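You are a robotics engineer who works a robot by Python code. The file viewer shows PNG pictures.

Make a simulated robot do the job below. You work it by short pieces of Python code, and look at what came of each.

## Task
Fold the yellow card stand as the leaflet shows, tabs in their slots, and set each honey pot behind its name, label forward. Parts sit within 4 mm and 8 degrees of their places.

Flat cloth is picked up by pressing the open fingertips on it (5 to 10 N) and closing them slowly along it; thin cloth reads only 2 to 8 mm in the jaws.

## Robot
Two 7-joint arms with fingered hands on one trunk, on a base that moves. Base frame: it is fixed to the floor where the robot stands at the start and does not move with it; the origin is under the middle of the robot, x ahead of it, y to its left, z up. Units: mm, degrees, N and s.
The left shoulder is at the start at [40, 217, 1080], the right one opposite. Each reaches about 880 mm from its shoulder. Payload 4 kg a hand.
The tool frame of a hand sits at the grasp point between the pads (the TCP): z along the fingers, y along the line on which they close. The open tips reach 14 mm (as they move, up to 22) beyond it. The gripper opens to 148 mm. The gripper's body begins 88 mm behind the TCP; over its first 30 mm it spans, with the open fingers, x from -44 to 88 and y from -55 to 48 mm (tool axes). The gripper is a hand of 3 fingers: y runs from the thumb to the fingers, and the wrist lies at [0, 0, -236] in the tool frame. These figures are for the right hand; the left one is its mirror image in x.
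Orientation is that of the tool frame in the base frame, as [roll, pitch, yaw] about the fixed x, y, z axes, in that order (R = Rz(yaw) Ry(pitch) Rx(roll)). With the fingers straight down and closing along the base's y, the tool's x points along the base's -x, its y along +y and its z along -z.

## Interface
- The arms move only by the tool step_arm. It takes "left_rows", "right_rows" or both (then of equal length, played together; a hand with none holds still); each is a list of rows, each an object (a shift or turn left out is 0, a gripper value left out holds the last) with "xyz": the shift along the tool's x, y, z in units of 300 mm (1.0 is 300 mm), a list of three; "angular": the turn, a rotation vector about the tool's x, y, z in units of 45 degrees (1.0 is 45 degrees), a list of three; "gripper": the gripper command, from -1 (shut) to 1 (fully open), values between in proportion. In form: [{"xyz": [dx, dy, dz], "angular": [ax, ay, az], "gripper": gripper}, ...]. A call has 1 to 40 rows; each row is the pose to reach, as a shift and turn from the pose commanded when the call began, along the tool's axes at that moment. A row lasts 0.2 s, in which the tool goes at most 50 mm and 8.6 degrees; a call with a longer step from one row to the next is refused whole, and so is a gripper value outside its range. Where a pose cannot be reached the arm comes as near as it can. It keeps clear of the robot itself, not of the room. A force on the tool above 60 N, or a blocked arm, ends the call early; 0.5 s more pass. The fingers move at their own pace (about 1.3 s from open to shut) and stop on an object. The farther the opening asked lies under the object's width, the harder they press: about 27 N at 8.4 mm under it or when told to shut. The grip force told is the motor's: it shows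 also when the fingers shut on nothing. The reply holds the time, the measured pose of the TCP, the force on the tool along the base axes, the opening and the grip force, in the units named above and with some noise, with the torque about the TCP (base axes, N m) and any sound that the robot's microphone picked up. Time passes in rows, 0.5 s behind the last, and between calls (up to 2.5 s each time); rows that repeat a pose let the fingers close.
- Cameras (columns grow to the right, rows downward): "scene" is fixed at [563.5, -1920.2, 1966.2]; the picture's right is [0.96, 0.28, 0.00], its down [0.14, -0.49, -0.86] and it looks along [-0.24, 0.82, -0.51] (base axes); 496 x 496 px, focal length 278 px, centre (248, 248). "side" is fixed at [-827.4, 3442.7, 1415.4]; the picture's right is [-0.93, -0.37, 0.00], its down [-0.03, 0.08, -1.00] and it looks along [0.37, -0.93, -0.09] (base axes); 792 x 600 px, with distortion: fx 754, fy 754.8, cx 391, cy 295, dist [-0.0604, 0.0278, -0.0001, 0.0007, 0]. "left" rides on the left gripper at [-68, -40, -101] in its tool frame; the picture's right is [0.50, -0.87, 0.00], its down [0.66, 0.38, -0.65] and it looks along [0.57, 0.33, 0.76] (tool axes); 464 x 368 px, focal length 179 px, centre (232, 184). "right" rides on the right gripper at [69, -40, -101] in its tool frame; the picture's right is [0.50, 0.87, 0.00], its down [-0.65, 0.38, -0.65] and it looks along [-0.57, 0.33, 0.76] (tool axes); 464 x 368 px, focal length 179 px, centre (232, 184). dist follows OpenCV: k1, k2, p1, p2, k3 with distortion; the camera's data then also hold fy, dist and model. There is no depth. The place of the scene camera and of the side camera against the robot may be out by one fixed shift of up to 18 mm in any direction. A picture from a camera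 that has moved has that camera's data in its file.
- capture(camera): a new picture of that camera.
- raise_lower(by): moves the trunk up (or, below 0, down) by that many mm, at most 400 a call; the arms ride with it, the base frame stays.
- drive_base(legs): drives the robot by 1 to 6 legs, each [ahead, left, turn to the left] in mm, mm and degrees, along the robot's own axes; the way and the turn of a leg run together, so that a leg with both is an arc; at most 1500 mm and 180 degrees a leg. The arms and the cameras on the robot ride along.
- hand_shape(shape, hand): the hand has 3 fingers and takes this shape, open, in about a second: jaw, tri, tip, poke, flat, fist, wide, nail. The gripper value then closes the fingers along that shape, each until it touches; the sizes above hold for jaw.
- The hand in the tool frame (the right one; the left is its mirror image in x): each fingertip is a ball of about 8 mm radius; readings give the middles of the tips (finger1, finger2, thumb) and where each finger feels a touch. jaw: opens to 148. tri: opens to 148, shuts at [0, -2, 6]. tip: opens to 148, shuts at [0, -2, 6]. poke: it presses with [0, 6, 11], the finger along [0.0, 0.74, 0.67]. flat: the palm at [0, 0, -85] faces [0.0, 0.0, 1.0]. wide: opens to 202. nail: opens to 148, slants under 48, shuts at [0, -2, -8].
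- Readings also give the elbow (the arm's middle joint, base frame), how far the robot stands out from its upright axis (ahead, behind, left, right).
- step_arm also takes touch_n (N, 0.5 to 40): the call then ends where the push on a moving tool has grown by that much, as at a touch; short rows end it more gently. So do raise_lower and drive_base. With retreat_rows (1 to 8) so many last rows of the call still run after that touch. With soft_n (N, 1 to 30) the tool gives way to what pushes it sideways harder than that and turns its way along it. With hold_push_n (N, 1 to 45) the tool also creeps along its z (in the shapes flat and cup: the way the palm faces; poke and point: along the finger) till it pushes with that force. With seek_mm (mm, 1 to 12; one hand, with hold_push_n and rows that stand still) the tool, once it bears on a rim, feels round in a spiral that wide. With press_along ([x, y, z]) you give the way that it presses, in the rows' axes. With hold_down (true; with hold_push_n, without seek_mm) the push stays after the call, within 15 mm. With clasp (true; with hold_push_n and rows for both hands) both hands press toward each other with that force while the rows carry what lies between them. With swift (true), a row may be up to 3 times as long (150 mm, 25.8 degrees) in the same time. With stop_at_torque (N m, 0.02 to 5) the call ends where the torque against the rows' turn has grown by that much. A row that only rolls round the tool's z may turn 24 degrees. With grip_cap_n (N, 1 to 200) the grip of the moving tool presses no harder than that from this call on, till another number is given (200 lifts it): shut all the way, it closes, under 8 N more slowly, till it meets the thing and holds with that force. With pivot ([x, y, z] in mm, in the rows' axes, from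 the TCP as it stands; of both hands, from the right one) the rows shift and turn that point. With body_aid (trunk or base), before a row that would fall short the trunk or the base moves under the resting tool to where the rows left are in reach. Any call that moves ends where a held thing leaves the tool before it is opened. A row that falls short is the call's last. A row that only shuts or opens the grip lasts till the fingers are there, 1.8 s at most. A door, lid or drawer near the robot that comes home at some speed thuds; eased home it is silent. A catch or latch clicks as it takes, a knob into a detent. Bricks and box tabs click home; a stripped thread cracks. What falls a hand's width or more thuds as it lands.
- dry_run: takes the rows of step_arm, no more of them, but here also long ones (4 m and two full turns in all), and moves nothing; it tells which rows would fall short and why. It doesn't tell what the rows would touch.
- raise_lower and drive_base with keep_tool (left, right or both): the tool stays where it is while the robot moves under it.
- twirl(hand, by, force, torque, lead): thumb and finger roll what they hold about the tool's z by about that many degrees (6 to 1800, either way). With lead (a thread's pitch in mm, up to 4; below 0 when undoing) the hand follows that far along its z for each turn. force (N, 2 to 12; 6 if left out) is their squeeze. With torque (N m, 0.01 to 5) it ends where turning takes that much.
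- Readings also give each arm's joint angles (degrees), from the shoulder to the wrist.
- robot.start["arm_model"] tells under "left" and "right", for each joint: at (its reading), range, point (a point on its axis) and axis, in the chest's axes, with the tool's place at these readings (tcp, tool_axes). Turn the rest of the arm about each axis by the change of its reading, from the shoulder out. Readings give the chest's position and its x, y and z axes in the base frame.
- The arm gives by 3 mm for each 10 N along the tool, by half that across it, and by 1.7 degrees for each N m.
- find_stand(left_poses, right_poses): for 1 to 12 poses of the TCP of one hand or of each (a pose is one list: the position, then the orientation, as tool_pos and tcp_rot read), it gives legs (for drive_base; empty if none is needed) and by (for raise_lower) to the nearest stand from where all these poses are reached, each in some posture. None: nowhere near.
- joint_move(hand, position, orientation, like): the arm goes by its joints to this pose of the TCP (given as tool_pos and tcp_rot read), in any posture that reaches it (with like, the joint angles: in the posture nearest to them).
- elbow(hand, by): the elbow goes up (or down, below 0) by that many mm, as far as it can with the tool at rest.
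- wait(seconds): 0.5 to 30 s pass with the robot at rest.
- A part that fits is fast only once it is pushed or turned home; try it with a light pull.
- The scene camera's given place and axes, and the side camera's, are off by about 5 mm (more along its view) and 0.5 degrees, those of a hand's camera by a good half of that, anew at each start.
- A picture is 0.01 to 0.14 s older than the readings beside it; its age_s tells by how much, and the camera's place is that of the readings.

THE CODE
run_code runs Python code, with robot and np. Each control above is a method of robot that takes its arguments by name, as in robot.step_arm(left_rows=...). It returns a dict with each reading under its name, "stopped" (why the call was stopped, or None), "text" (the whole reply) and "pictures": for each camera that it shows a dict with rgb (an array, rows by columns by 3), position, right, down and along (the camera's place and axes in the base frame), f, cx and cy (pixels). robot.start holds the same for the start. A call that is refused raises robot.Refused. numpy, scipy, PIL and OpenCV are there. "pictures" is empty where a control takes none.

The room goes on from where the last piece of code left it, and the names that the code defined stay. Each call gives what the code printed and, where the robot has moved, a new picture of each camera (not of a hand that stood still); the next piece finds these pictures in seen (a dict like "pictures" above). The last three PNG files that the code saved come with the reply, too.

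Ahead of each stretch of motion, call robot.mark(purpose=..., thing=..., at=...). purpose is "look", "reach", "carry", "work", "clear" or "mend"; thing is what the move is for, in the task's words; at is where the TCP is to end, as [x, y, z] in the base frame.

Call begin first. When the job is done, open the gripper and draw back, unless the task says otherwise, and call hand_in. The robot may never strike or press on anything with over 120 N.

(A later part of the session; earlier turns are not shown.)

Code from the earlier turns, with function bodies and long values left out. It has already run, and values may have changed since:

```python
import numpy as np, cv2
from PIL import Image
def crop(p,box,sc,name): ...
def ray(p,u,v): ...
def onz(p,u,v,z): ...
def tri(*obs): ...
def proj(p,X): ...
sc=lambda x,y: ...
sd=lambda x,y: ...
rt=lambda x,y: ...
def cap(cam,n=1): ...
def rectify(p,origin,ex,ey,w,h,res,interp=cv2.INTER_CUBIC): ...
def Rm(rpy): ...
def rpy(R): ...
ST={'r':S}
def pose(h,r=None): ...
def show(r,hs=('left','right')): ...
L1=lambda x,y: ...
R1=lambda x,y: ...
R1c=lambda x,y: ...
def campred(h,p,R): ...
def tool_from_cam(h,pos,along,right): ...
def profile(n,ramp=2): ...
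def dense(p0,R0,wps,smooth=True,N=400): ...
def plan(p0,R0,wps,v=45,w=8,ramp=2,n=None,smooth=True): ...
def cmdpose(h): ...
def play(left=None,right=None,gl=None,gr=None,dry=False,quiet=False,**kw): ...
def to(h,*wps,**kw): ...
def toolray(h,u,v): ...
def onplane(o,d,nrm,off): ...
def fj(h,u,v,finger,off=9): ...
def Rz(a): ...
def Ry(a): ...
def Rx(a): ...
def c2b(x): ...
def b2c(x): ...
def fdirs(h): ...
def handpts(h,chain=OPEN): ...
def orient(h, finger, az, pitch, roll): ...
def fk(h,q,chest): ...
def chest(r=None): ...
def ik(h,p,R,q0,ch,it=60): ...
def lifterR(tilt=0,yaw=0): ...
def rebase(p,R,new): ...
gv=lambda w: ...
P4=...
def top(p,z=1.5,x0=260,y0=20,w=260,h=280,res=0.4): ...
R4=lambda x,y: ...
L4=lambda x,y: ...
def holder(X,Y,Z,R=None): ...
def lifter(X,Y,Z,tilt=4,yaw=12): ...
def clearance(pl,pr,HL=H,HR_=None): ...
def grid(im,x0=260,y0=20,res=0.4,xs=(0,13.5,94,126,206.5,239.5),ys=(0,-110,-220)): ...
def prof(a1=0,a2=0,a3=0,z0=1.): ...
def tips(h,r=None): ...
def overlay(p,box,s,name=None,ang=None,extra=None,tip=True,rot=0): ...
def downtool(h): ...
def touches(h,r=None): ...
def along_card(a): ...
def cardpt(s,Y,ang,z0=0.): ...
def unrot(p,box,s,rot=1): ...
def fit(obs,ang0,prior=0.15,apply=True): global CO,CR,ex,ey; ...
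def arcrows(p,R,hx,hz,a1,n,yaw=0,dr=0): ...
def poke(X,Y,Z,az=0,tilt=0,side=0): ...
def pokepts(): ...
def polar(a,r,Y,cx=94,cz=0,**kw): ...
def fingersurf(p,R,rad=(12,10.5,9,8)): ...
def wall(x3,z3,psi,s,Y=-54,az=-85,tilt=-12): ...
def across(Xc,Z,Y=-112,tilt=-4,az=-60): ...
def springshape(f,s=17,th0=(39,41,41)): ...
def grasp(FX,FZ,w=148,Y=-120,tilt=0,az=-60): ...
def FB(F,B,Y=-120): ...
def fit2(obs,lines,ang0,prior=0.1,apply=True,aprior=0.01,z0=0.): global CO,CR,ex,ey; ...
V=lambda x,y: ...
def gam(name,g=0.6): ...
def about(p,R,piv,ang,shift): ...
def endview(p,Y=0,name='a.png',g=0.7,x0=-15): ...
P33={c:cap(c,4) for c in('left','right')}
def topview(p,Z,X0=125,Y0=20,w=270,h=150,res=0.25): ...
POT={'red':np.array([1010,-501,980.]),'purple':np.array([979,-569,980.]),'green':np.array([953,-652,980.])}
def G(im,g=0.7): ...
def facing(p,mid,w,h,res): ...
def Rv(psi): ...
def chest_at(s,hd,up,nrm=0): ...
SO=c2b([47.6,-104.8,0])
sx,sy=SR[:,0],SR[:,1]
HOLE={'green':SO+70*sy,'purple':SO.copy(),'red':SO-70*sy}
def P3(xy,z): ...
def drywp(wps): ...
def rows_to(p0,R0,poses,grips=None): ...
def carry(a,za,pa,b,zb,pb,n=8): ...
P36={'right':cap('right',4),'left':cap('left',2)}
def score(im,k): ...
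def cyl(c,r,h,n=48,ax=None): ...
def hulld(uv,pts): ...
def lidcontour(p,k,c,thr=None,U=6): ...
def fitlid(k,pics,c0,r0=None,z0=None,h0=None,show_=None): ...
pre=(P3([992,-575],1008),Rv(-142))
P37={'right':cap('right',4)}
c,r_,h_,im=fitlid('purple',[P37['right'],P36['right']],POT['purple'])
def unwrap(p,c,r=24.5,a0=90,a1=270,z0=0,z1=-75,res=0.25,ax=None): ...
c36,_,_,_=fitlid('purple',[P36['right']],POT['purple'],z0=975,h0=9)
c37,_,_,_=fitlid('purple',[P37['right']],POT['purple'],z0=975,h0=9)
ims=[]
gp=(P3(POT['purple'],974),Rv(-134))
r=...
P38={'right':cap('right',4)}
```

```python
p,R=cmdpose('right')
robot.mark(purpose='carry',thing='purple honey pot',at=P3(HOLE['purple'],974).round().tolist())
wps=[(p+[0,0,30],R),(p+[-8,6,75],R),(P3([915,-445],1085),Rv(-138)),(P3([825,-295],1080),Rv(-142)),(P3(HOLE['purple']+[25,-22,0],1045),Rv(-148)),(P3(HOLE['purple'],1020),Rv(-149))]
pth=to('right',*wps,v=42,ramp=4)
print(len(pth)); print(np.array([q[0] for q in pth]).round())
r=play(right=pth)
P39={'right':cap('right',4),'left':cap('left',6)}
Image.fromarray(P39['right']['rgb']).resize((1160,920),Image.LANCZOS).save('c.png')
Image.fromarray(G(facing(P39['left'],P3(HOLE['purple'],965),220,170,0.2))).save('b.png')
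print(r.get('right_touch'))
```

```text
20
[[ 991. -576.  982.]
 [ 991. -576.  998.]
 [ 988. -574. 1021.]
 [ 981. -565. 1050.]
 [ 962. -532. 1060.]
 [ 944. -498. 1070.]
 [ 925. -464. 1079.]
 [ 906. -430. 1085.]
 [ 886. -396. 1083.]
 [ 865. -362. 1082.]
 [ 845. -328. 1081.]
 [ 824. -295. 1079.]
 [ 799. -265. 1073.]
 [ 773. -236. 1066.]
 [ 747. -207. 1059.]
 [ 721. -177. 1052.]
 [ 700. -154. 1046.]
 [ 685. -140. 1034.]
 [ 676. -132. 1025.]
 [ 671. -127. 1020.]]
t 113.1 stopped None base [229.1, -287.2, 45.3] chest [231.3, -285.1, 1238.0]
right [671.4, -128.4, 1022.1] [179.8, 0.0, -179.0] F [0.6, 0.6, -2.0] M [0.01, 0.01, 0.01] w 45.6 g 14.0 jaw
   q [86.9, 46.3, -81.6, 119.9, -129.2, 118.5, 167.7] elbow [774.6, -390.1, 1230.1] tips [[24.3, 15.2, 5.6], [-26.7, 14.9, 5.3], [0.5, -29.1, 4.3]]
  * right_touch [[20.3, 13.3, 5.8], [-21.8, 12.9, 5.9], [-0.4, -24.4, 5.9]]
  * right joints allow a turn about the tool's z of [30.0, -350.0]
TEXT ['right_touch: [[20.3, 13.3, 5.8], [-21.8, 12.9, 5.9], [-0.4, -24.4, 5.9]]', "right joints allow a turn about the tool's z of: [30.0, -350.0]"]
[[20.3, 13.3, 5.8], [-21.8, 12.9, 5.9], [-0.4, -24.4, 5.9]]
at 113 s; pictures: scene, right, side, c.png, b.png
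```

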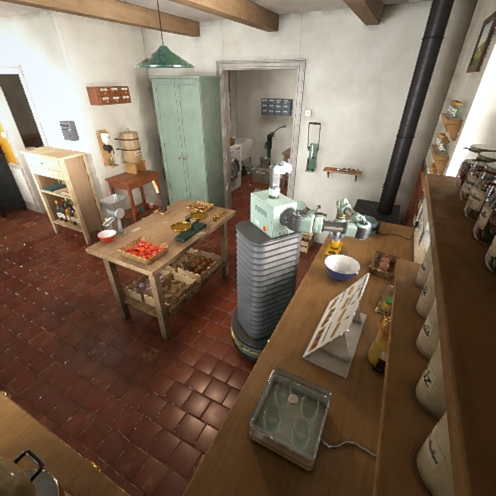

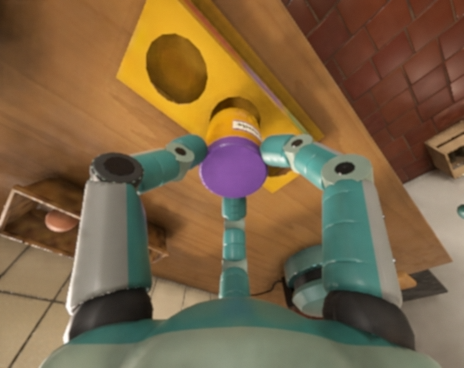

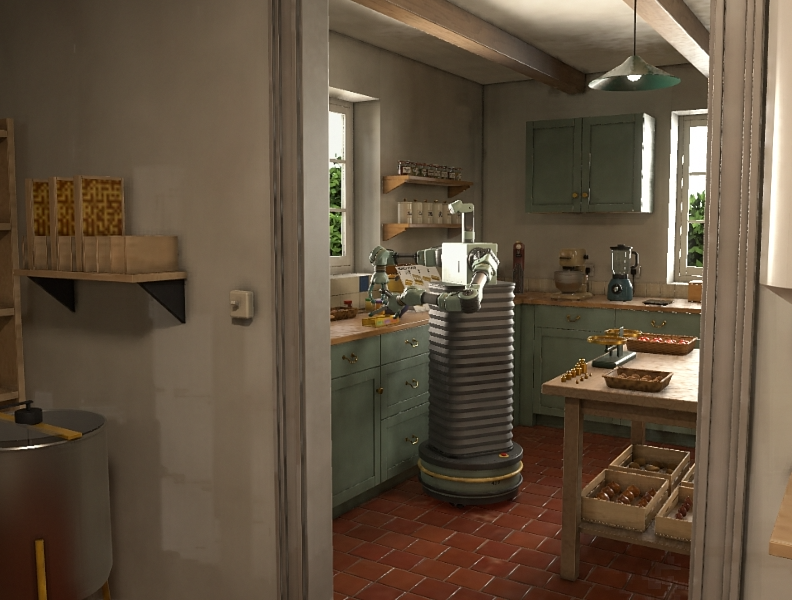

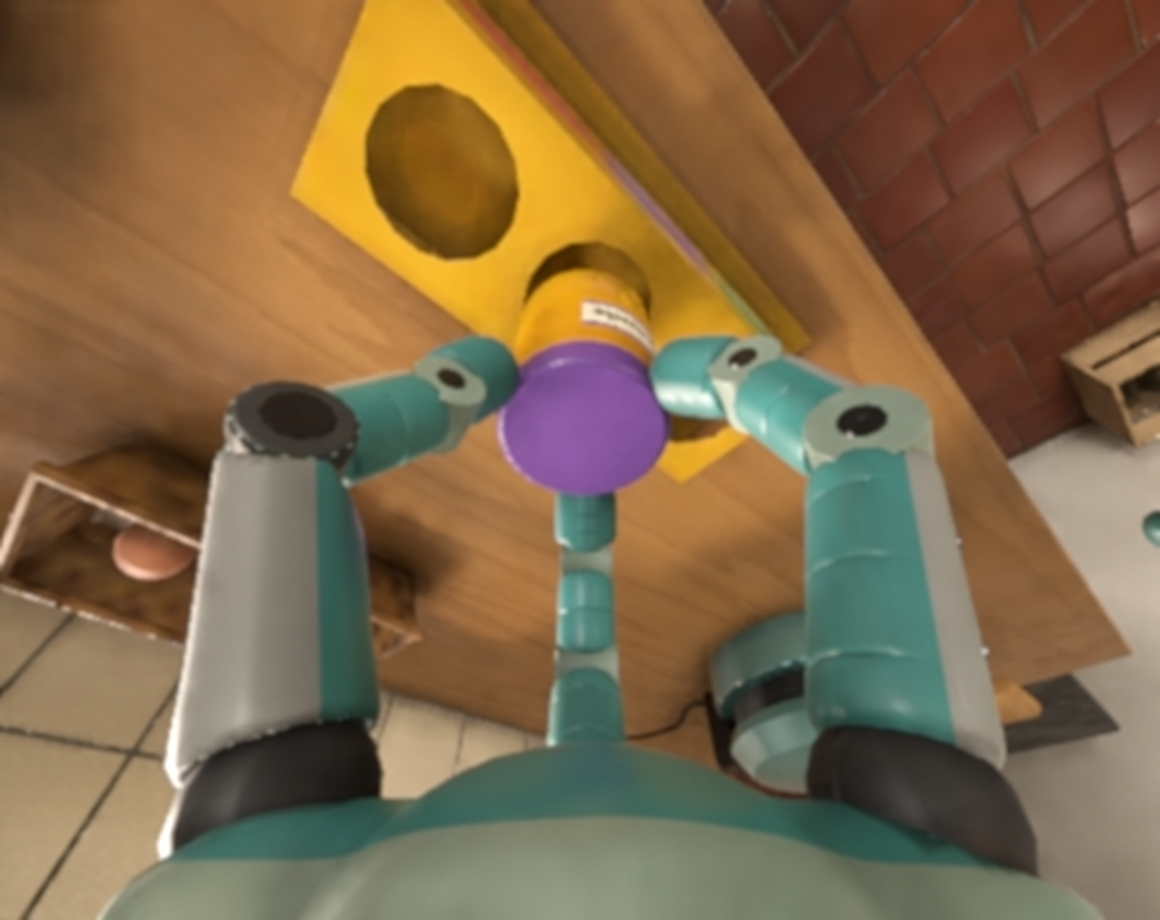

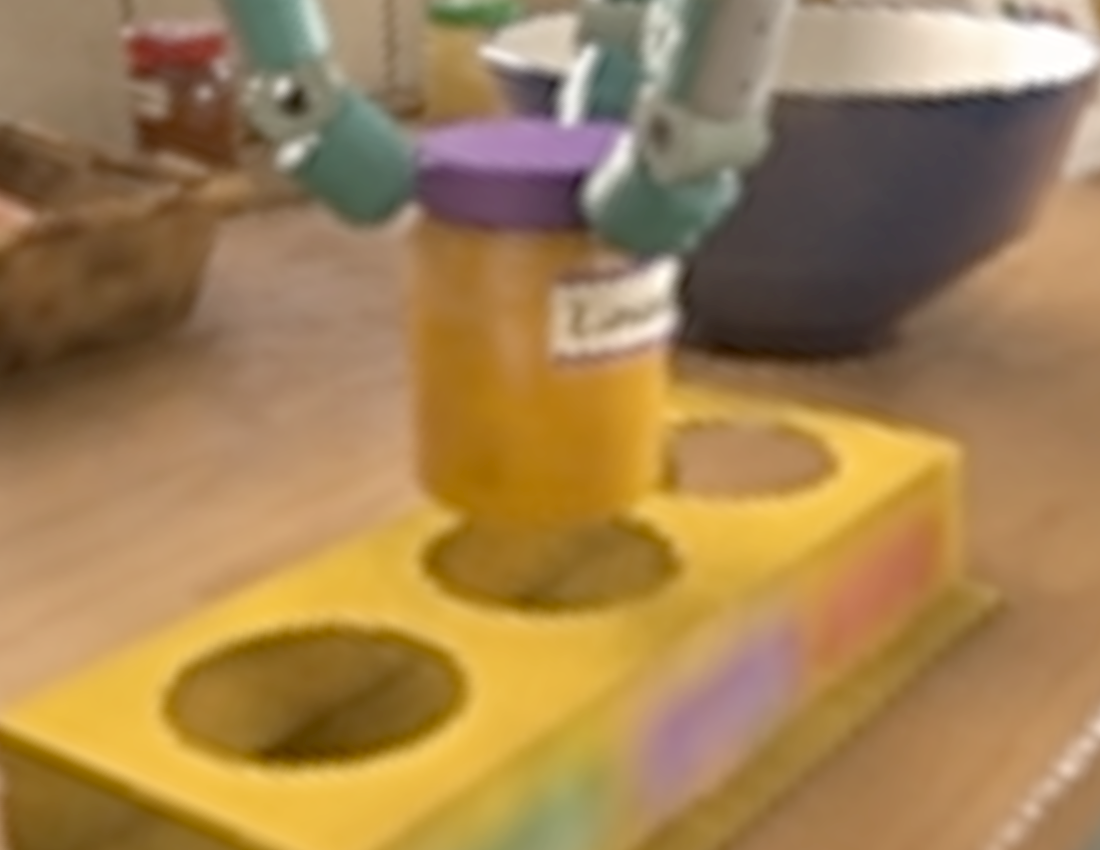

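```python
def stview(p,Z=35,res=0.2,cen=None,w=250,h=130):
    cen=SO if cen is None else cen
    return rectify(p,P3(cen,901+Z)+sx*h/2+sy*w/2,-sy,-sx,w,h,res)
def mark_on(im,c,r,res=0.2,cen=None,w=250,h=130,col=(0,0,255)):
    cen=SO if cen is None else cen; d=P3(c,0)-P3(cen,0)
    u=(w/2-d@sy)/res; v=(h/2-d@sx)/res
    for t in np.linspace(0,2*np.pi,60,endpoint=False): cv2.circle(im,(int(u+r/res*np.cos(t)),int(v+r/res*np.sin(t))),1,col,-1)
p,R=pose('right')
cR_,rr_,_,i1=fitlid('purple',[P39['right']],p-[0,0,1.5],r0=24.2,h0=10)
cR2,_,_,i2=fitlid('purple',[P39['right']],p-[0,0,1.5],z0=p[2]-1.5,h0=10)
cL_,_,_,i3=fitlid('purple',[P39['left']],p-[0,0,1.5],z0=p[2]-1.5,h0=10)
tc=np.array(ST['r']['right_touch'])@R.T+p
def circum(T):
    A=2*(T[1:,:2]-T[0,:2]); b=(T[1:,:2]**2).sum(1)-(T[0,:2]**2).sum(); c=np.linalg.solve(A,b); return c,np.linalg.norm(T[0,:2]-c)
print('touch centre',circum(tc),'hole',HOLE['purple'])
ims=[]
for c in('right','left'):
    im=stview(P39[c]).copy()
    for k in HOLE: mark_on(im,HOLE[k],26.7)
    ims.append(im)
Image.fromarray(np.vstack(ims)).save('a.png')
Image.fromarray(np.vstack([unwrap(P39['right'],cR2,r=25,a0=80,a1=260,res=0.16),unwrap(P39['left'],cL_,r=25,a0=80,a1=260,res=0.16)])).save('b.png')
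Image.fromarray(np.hstack([i1,i2,i3])).save('c.png')
```

```text
purple [ 673.2 -127.7 1022.4] r 24.2 h 10 med px 0.24
purple [ 674.3 -126.9 1020.6] r 24.6 h 10 med px 0.25
purple [ 674.3 -135.2 1020.6] r 26.2 h 10 med px 0.32
touch centre (array([ 672. , -128.1]), np.float64(24.658987129651155)) hole [ 671.1 -127.4  901. ]
at 113 s; pictures: a.png, b.png, c.png
```

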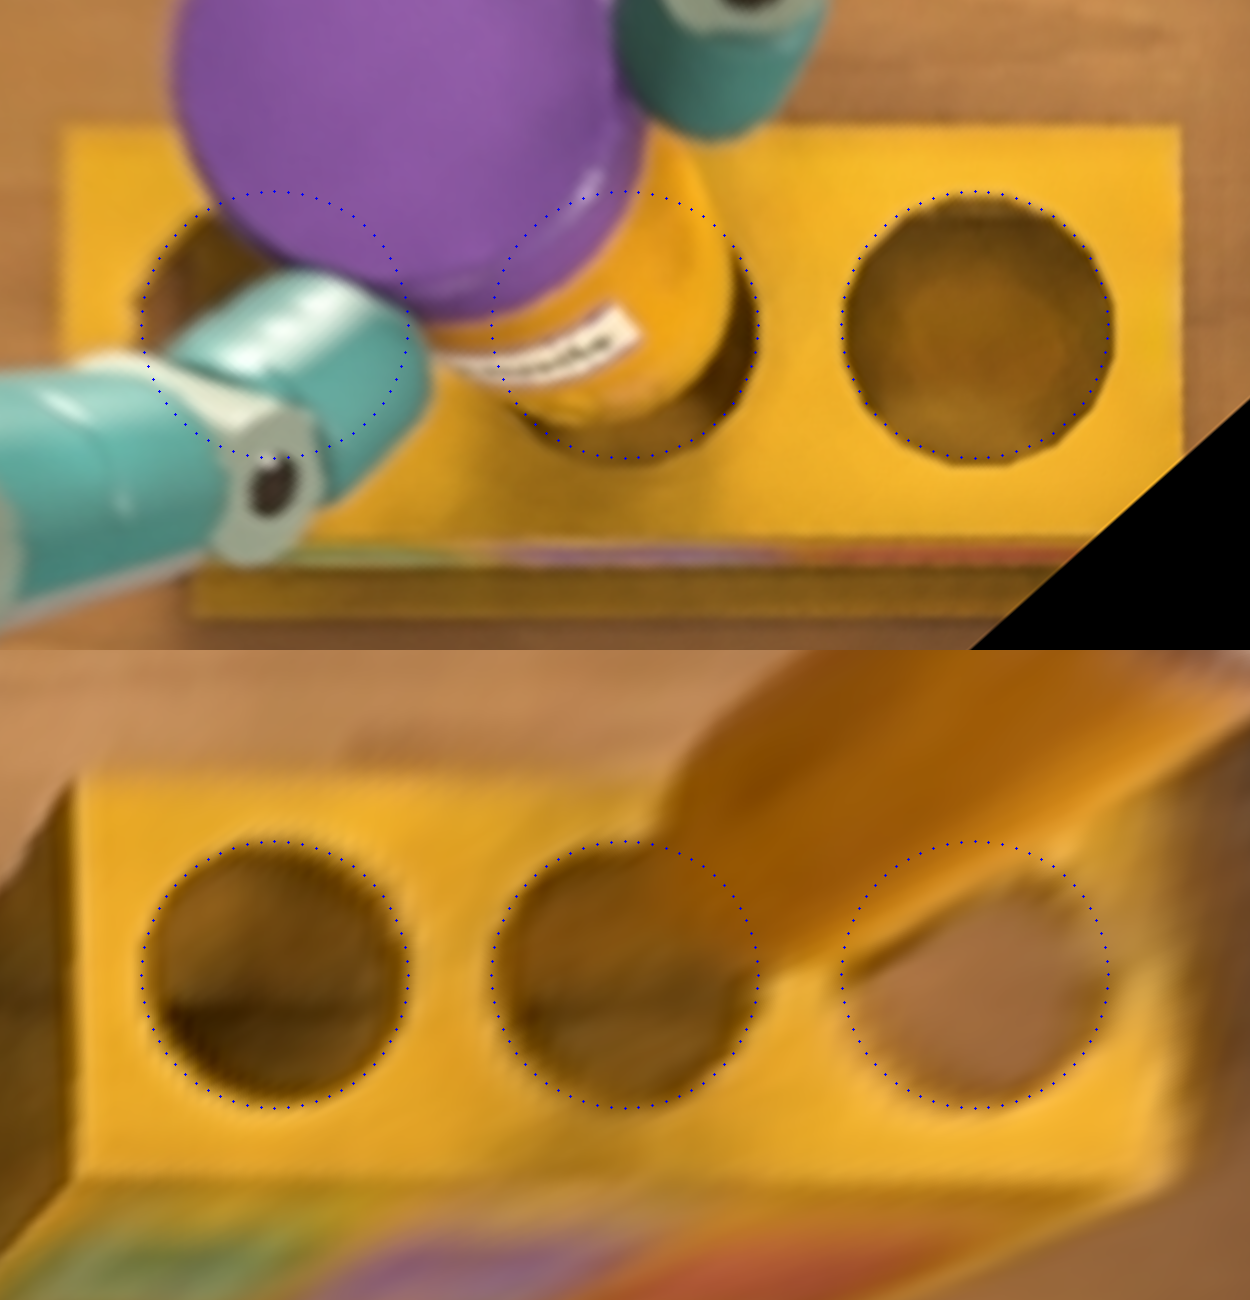

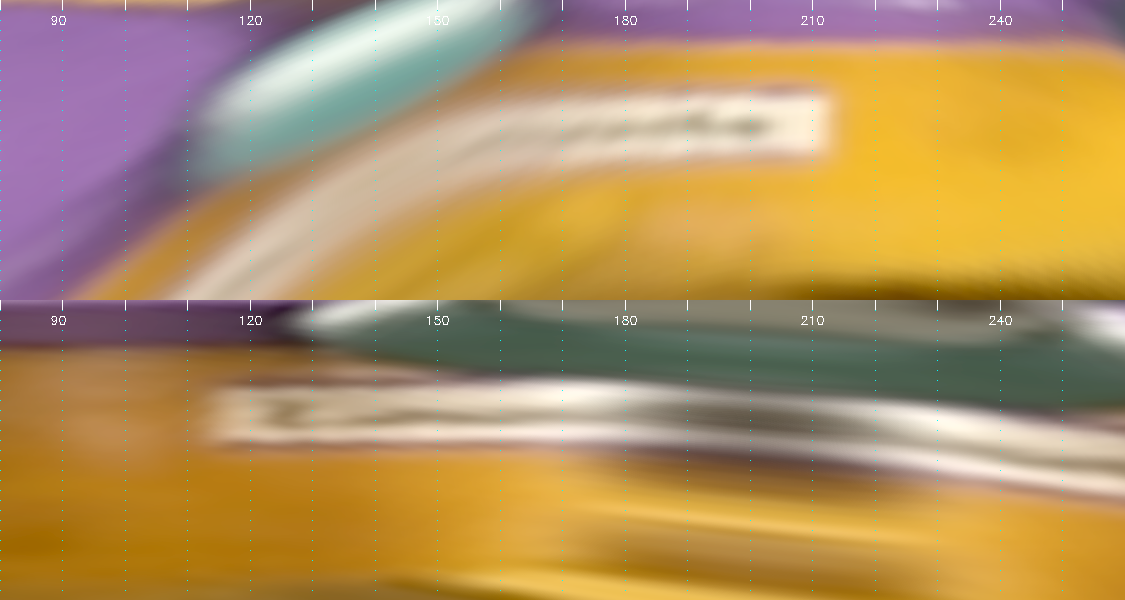

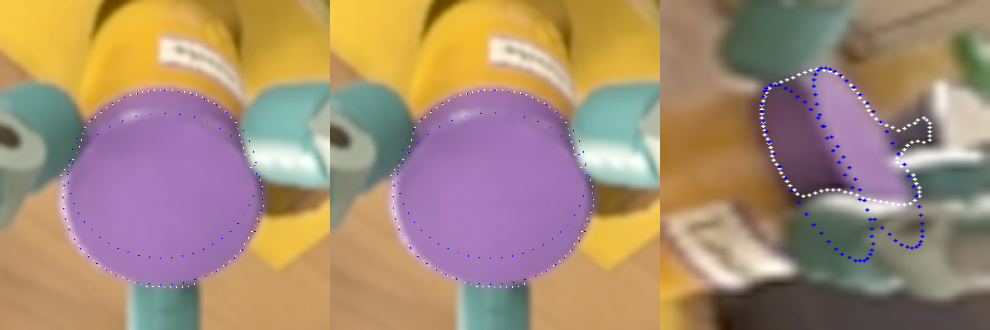

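```python
p,R=cmdpose('right'); q=p+[-2.0,0.7,0]; R2=Rv(-145.5)
pth=[(p+(q-p)*0.6-[0,0,3],Rv(-147)),(q-[0,0,7],R2)]+[(P3(q,z),R2) for z in(1008,1003,998,993,988,983,978,975,972,970,968)]
r=play(right=pth,touch_n=3.5)
P40={'right':cap('right',3),'left':cap('left',4)}
Image.fromarray(P40['right']['rgb']).resize((1160,920),Image.LANCZOS).save('c.png')
Image.fromarray(G(facing(P40['left'],P3(HOLE['purple'],945),220,150,0.2))).save('b.png')
```

```text
t 116.2 stopped None base [229.1, -287.2, 45.3] chest [230.8, -285.1, 1238.0]
right [669.8, -126.4, 971.6] [179.7, -0.1, -175.8] F [-0.7, 0.2, 0.9] M [0.0, 0.0, 0.01] w 46.5 g 13.9 jaw
   q [80.8, 46.0, -83.5, 119.9, -133.1, 113.3, 167.1] elbow [772.1, -388.9, 1199.7] tips [[23.8, 14.6, 6.1], [-25.6, 16.4, 5.1], [-0.2, -29.3, 5.5]]
  * right_touch [[19.8, 13.4, 6.4], [-21.9, 14.0, 5.6], [-0.6, -24.4, 5.0]]
  * right joints allow a turn about the tool's z of [30.0, -360.0]
TEXT ['right_touch: [[19.8, 13.4, 6.4], [-21.9, 14.0, 5.6], [-0.6, -24.4, 5.0]]', "right joints allow a turn about the tool's z of: [30.0, -360.0]"]
at 116 s; pictures: scene, right, side, c.png, b.png
```

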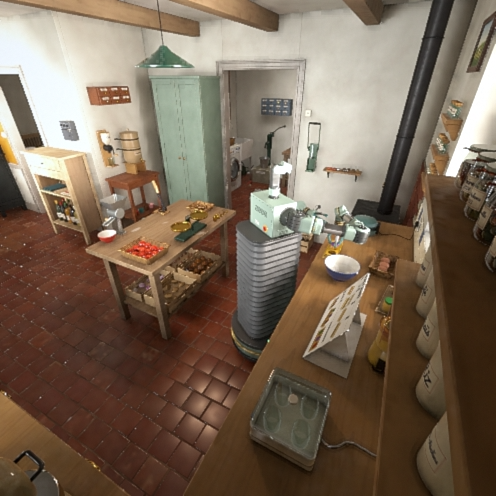

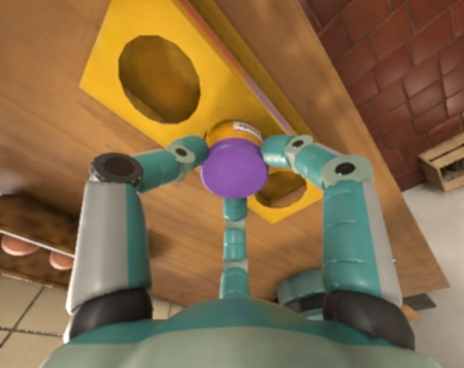

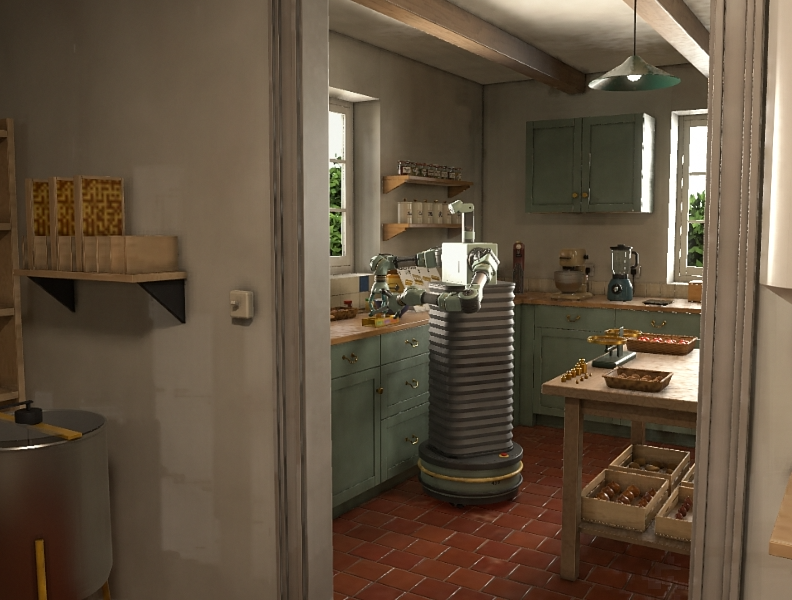

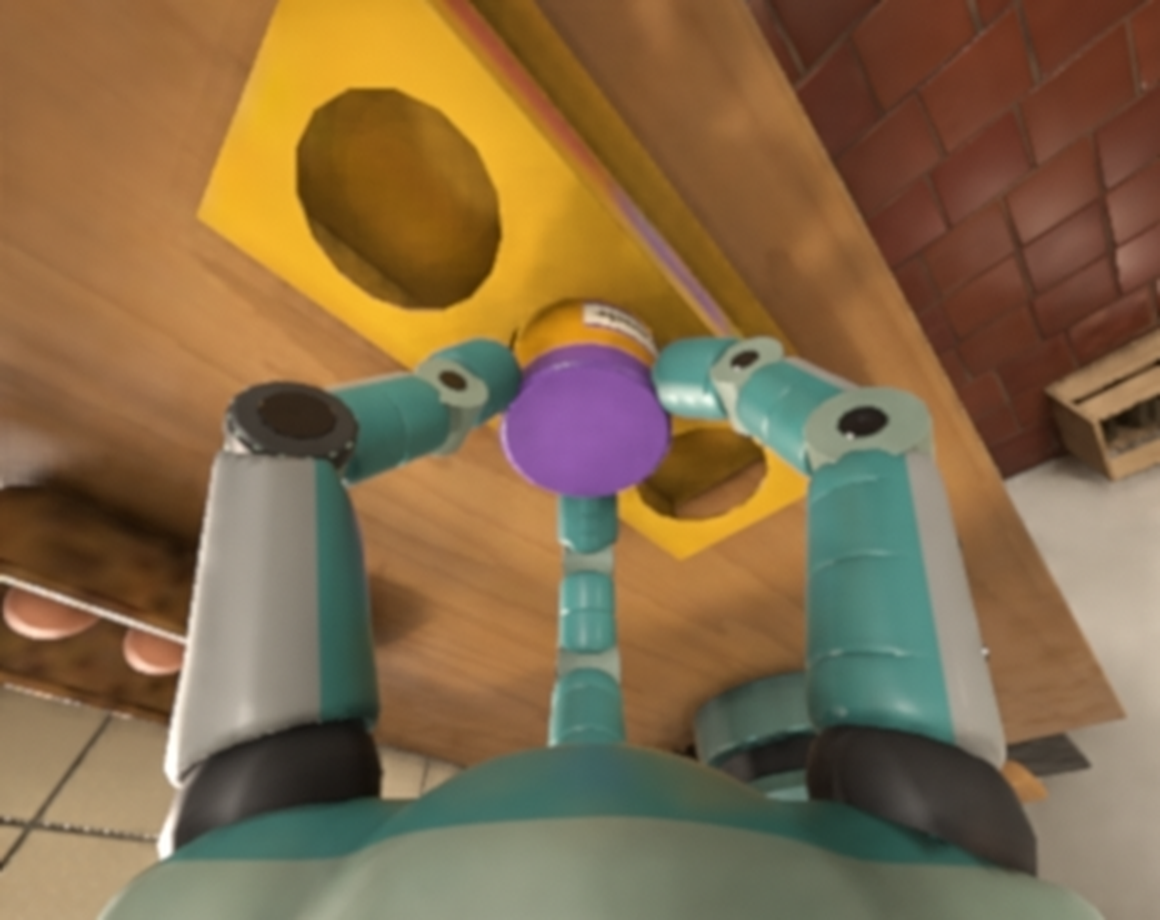

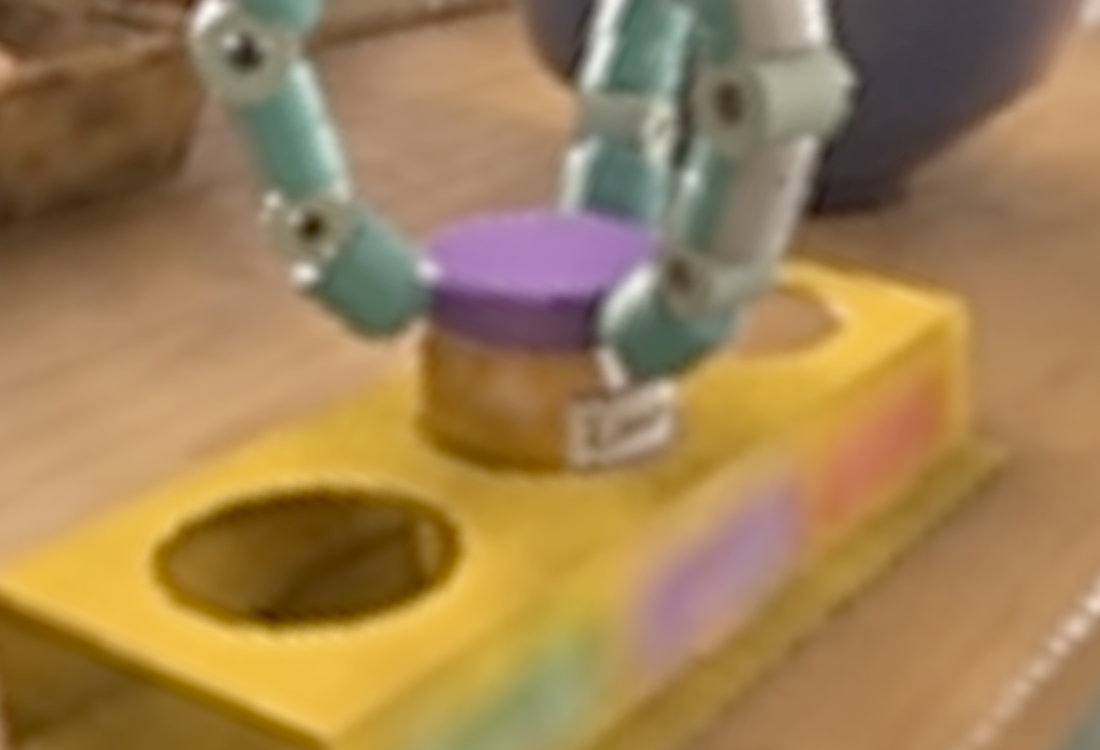

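```python
print('left tips',tips('left').round())
p,R=cmdpose('right')
robot.mark(purpose='clear',thing='purple honey pot',at=P3(p,1010).round().tolist())
r=play(right=[(p+[0,0,2],R),(p+[0,0,2],R),(p+[0,0,3],R),(p+[0,0,10],R),(p+[0,0,25],R),(p+[0,0,45],R)],gr=gv(76))
P41={'right':cap('right',3),'left':cap('left',4)}
Image.fromarray(G(facing(P41['left'],P3(HOLE['purple'],945),220,150,0.2))).save('b.png')
cg,_,_,im=fitlid('green',[P36['right'],P37['right'],P38['right']],POT['green'],h0=10); Image.fromarray(im).save('a.png')
```

```text
left tips [[ 603.  155.  984.]
 [ 527.   38.  961.]
 [ 588.   60. 1088.]]
t 117.9 stopped None base [229.1, -287.2, 45.3] chest [230.8, -285.1, 1238.0]
right [669.9, -126.6, 1015.0] [179.8, -0.1, -175.8] F [-0.2, -0.7, 0.5] M [0.03, 0.01, 0.01] w 75.2 g 0.0 jaw
   q [86.0, 46.0, -81.7, 120.1, -129.6, 117.9, 165.2] elbow [775.1, -387.6, 1224.5] tips [[39.7, 22.3, 6.0], [-40.2, 23.4, 7.0], [0.8, -46.1, 5.7]]
  * right joints allow a turn about the tool's z of [30.0, -350.0]
TEXT ["right joints allow a turn about the tool's z of: [30.0, -350.0]"]
green [ 958.4 -651.2  977. ] r 23.7 h 10 med px 0.72
at 118 s; pictures: scene, right, side, b.png, a.png
```

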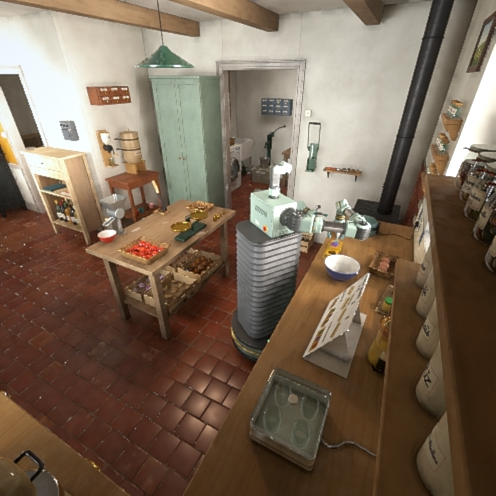

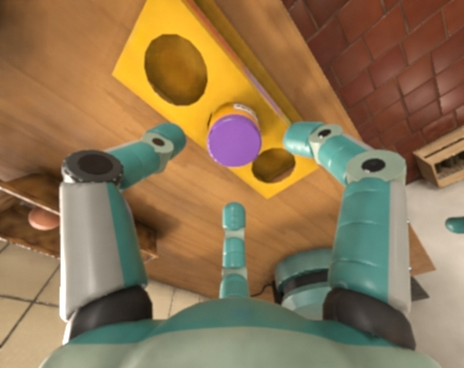

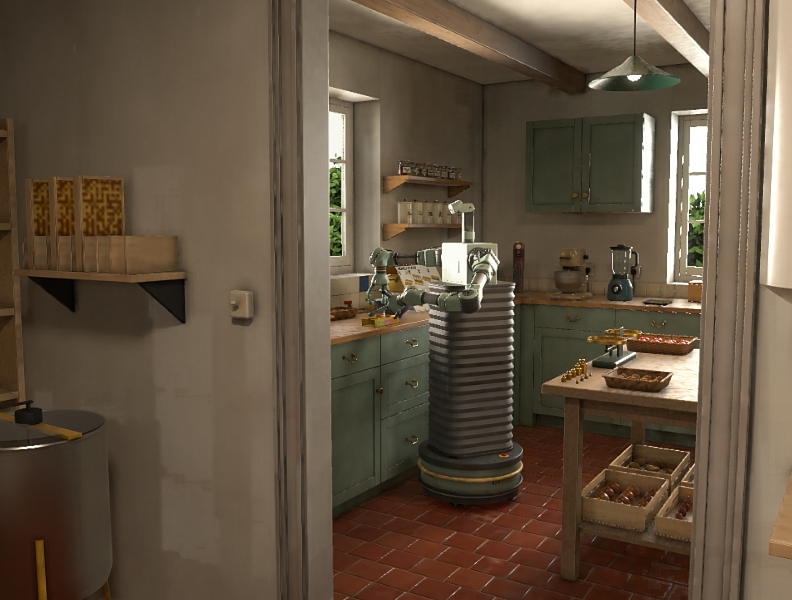

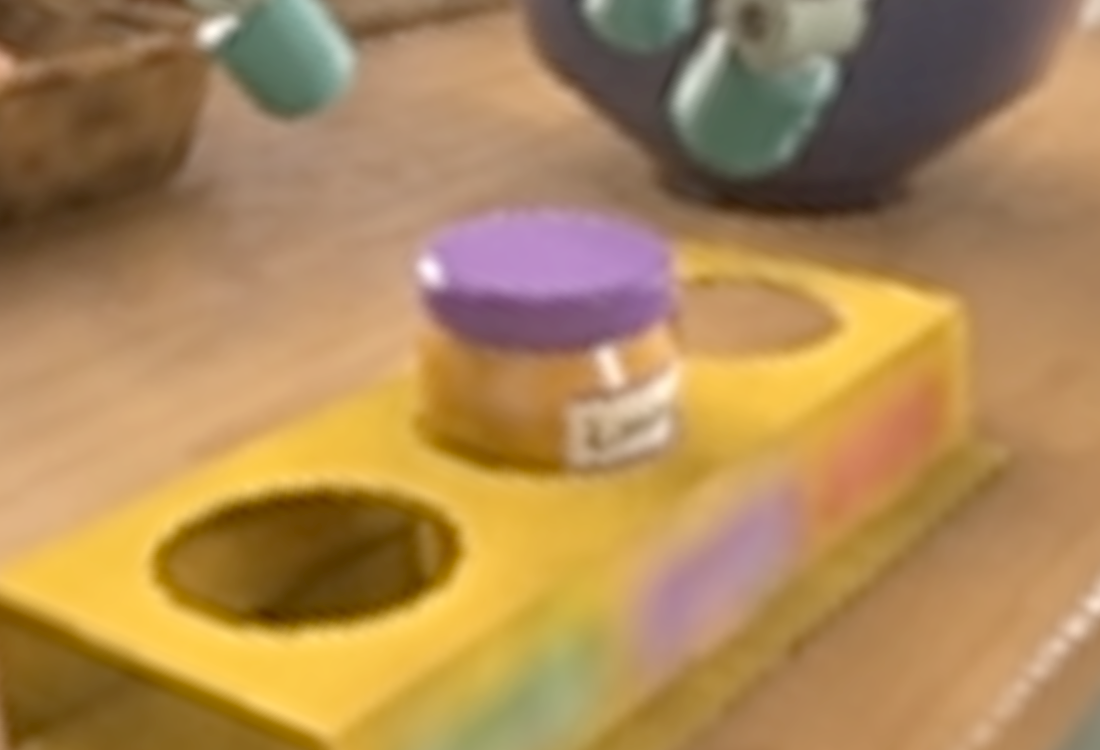

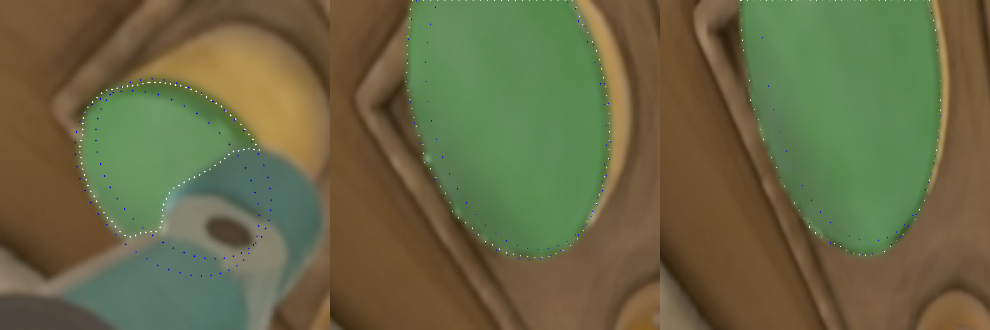

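```python
POT['green']=np.array([958.6,-651.6,975.])
robot.mark(purpose='reach',thing='green honey pot',at=P3(POT['green'],974).round().tolist())
wps=[(P3([725,-190],1050),Rv(-126)),(P3([845,-375],1068),Rv(-84)),(P3([935,-580],1045),Rv(-40)),(P3(POT['green'],1006),Rv(-20))]
pth=to('right',*wps,v=46,w=8.2,ramp=3)
play(right=pth,dry=True)
r=play(right=pth)
P42={'right':cap('right',4)}
Image.fromarray(P42['right']['rgb']).resize((1160,920),Image.LANCZOS).save('c.png')
cg,_,_,im=fitlid('green',[P42['right']],POT['green'],z0=975.5,h0=10)
cg2,_,_,im2=fitlid('green',[P42['right'],P37['right']],POT['green'],h0=10); Image.fromarray(np.hstack([im,im2])).save('a.png')
Image.fromarray(unwrap(P42['right'],cg,r=25,a0=-110,a1=70,res=0.16)).save('b.png')
```

```text
19 rows; every row is in reach
right fingertips at the last pose, as now bent (base frame): [[967.0, -697.0, 1001.0], [915.0, -635.0, 1001.0], [994.0, -622.0, 1001.0]]
t 122.2 stopped None base [229.1, -287.2, 45.3] chest [231.6, -287.1, 1237.9]
right [959.0, -653.4, 1006.4] [-179.9, -0.1, -50.3] F [1.4, -0.7, 0.7] M [-0.02, 0.01, 0.0] w 75.3 g 0.0 jaw
   q [93.9, 93.4, -91.9, 56.4, -127.4, 111.1, -67.7] elbow [675.9, -664.0, 1237.1] tips [[39.7, 22.3, 6.0], [-40.2, 23.4, 7.0], [0.8, -46.1, 5.7]]
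  * right joints allow a turn about the tool's z of [240.0, -100.0]
TEXT ["right joints allow a turn about the tool's z of: [240.0, -100.0]"]
green [ 960.9 -655.2  975.5] r 23.3 h 10 med px 0.25
green [ 959.1 -652.9  970.9] r 24.7 h 10 med px 0.75
at 122 s; pictures: scene, right, side, c.png, a.png, b.png
```

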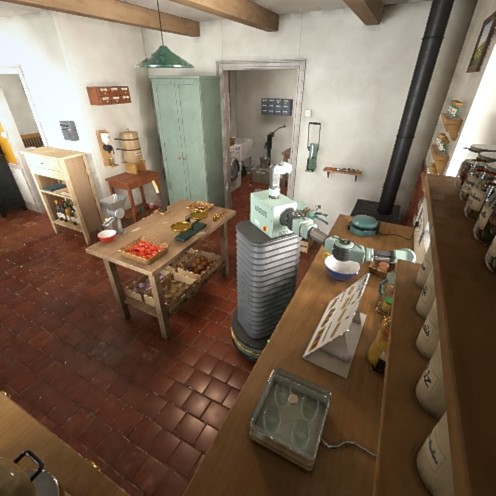

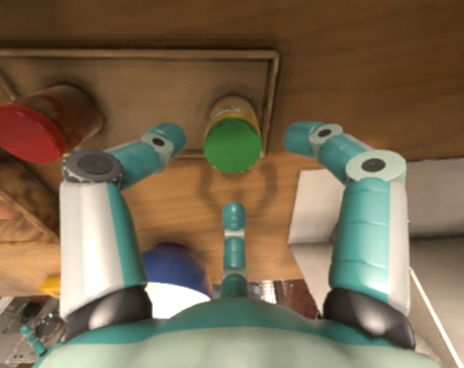

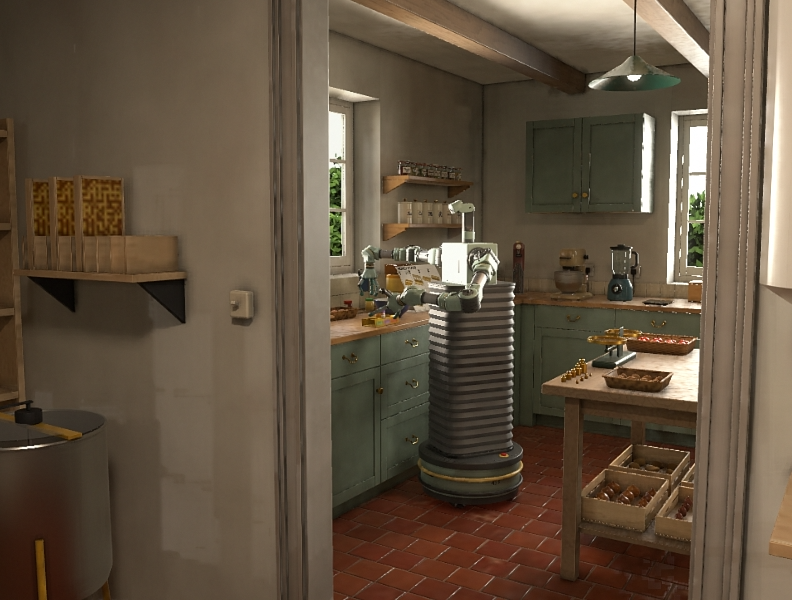

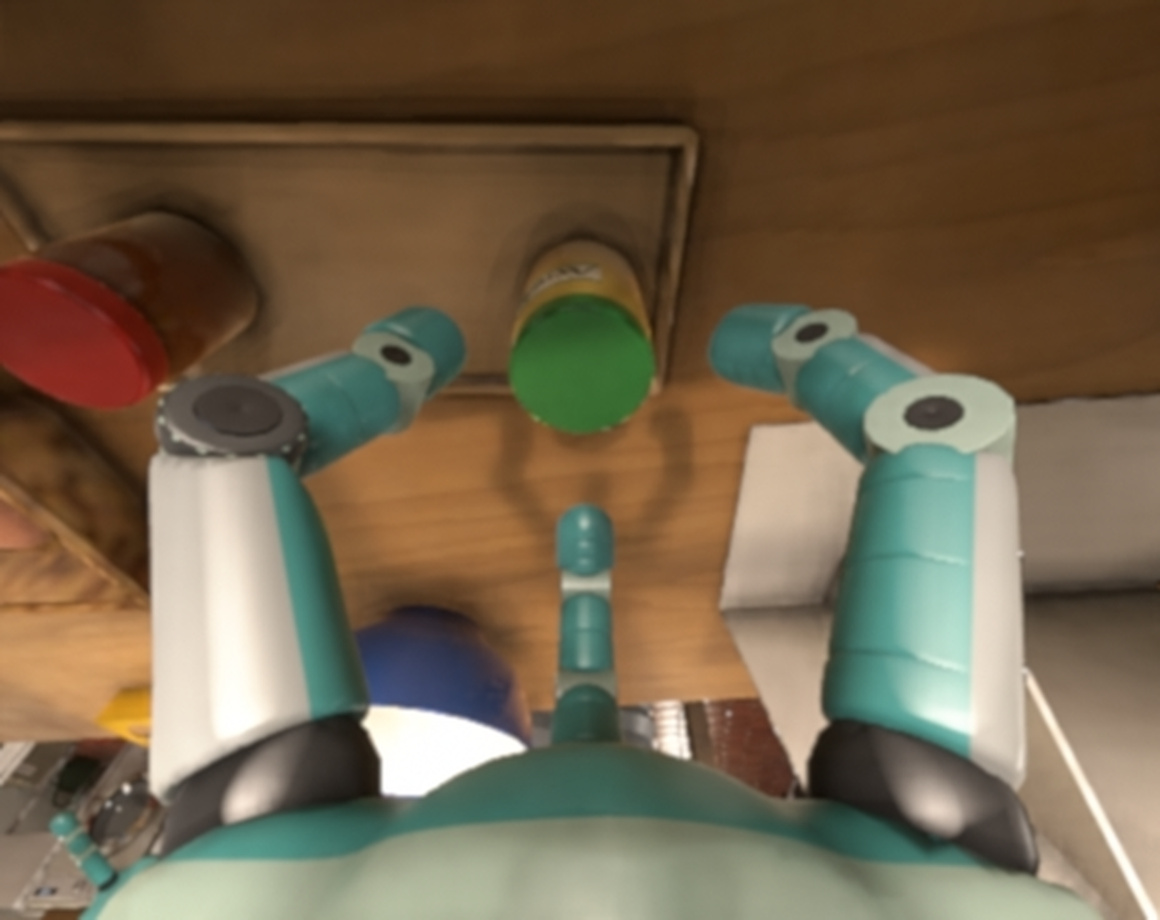

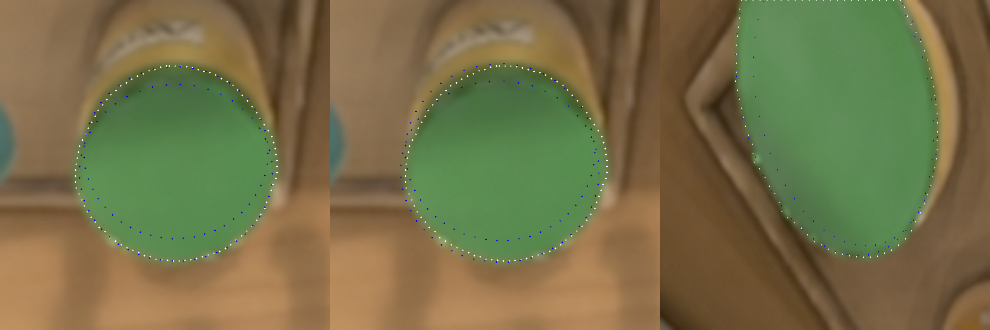

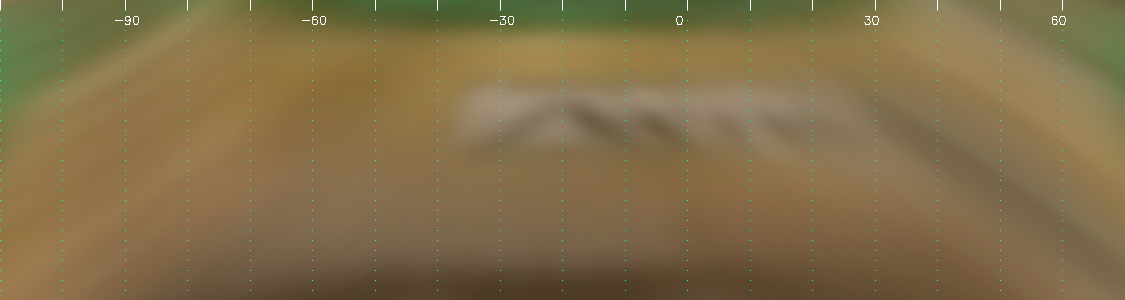

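```python
gp=(np.array([959.9,-652.9,973.]),Rv(3))
r=play(right=to('right',gp,v=8,w=5),touch_n=6)
if r['stopped'] is None:
    r=play(right=[gp]*2,gr=-1,grip_cap_n=14)
P43={'right':cap('right',5)}
Image.fromarray(P43['right']['rgb']).resize((1160,920),Image.LANCZOS).save('c.png')
p,R=pose('right'); tc=np.array(r['right_touch'])@R.T+p; print(tc,circum(tc))
cg,_,_,im=fitlid('green',[P43['right']],POT['green'],z0=975,h0=10); Image.fromarray(im).save('a.png')
Image.fromarray(unwrap(P43['right'],cg,r=25,a0=-80,a1=100,res=0.16)).save('b.png')
```

```text
t 125.1 stopped None base [229.1, -287.2, 45.3] chest [231.6, -287.1, 1237.9]
right [959.9, -653.2, 973.8] [-179.8, -0.1, -27.5] F [0.1, 0.3, -0.3] M [0.0, -0.01, -0.02] w 75.3 g 0.0 jaw
   q [89.0, 93.1, -95.3, 55.8, -117.9, 101.8, -86.3] elbow [675.2, -665.1, 1237.9] tips [[39.7, 22.3, 6.0], [-40.2, 23.4, 7.0], [0.8, -46.1, 5.7]]
  * right joints allow a turn about the tool's z of [260.0, -80.0]
TEXT ["right joints allow a turn about the tool's z of: [260.0, -80.0]"]
t 126.8 stopped None base [229.1, -287.2, 45.3] chest [231.9, -287.1, 1237.8]
right [960.2, -652.9, 973.4] [-179.8, -0.1, -27.5] F [1.3, 0.0, 0.2] M [-0.02, 0.01, -0.03] w 44.8 g 14.7 jaw
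   q [89.0, 93.0, -95.4, 55.8, -117.8, 101.7, -86.3] elbow [675.7, -662.5, 1236.0] tips [[26.1, 15.3, 5.5], [-27.3, 16.1, 6.4], [-0.2, -27.5, 4.5]]
  * left_mean force [0.05, -0.2, 0.07]
  * right_mean force [0.07, 0.17, 0.21]
  * right_touch [[20.8, 12.3, 6.3], [-22.2, 14.1, 5.9], [-1.3, -23.5, 4.9]]
  * right joints allow a turn about the tool's z of [260.0, -80.0]
TEXT ['left_mean force: [0.05, -0.2, 0.07]', 'right_mean force: [0.07, 0.17, 0.21]', 'right_touch: [[20.8, 12.3, 6.3], [-22.2, 14.1, 5.9], [-1.3, -23.5, 4.9]]', "right joints allow a turn about the tool's z of: [260.0, -80.0]"]
[[ 973.  -673.4  967.1]
 [ 934.  -655.1  967.4]
 [ 969.9 -631.4  968.6]] (array([ 958.6, -653.4]), np.float64(24.66099826543814))
green [ 961.9 -655.3  975. ] r 23.4 h 10 med px 0.36
at 127 s; pictures: scene, right, side, c.png, a.png, b.png
```

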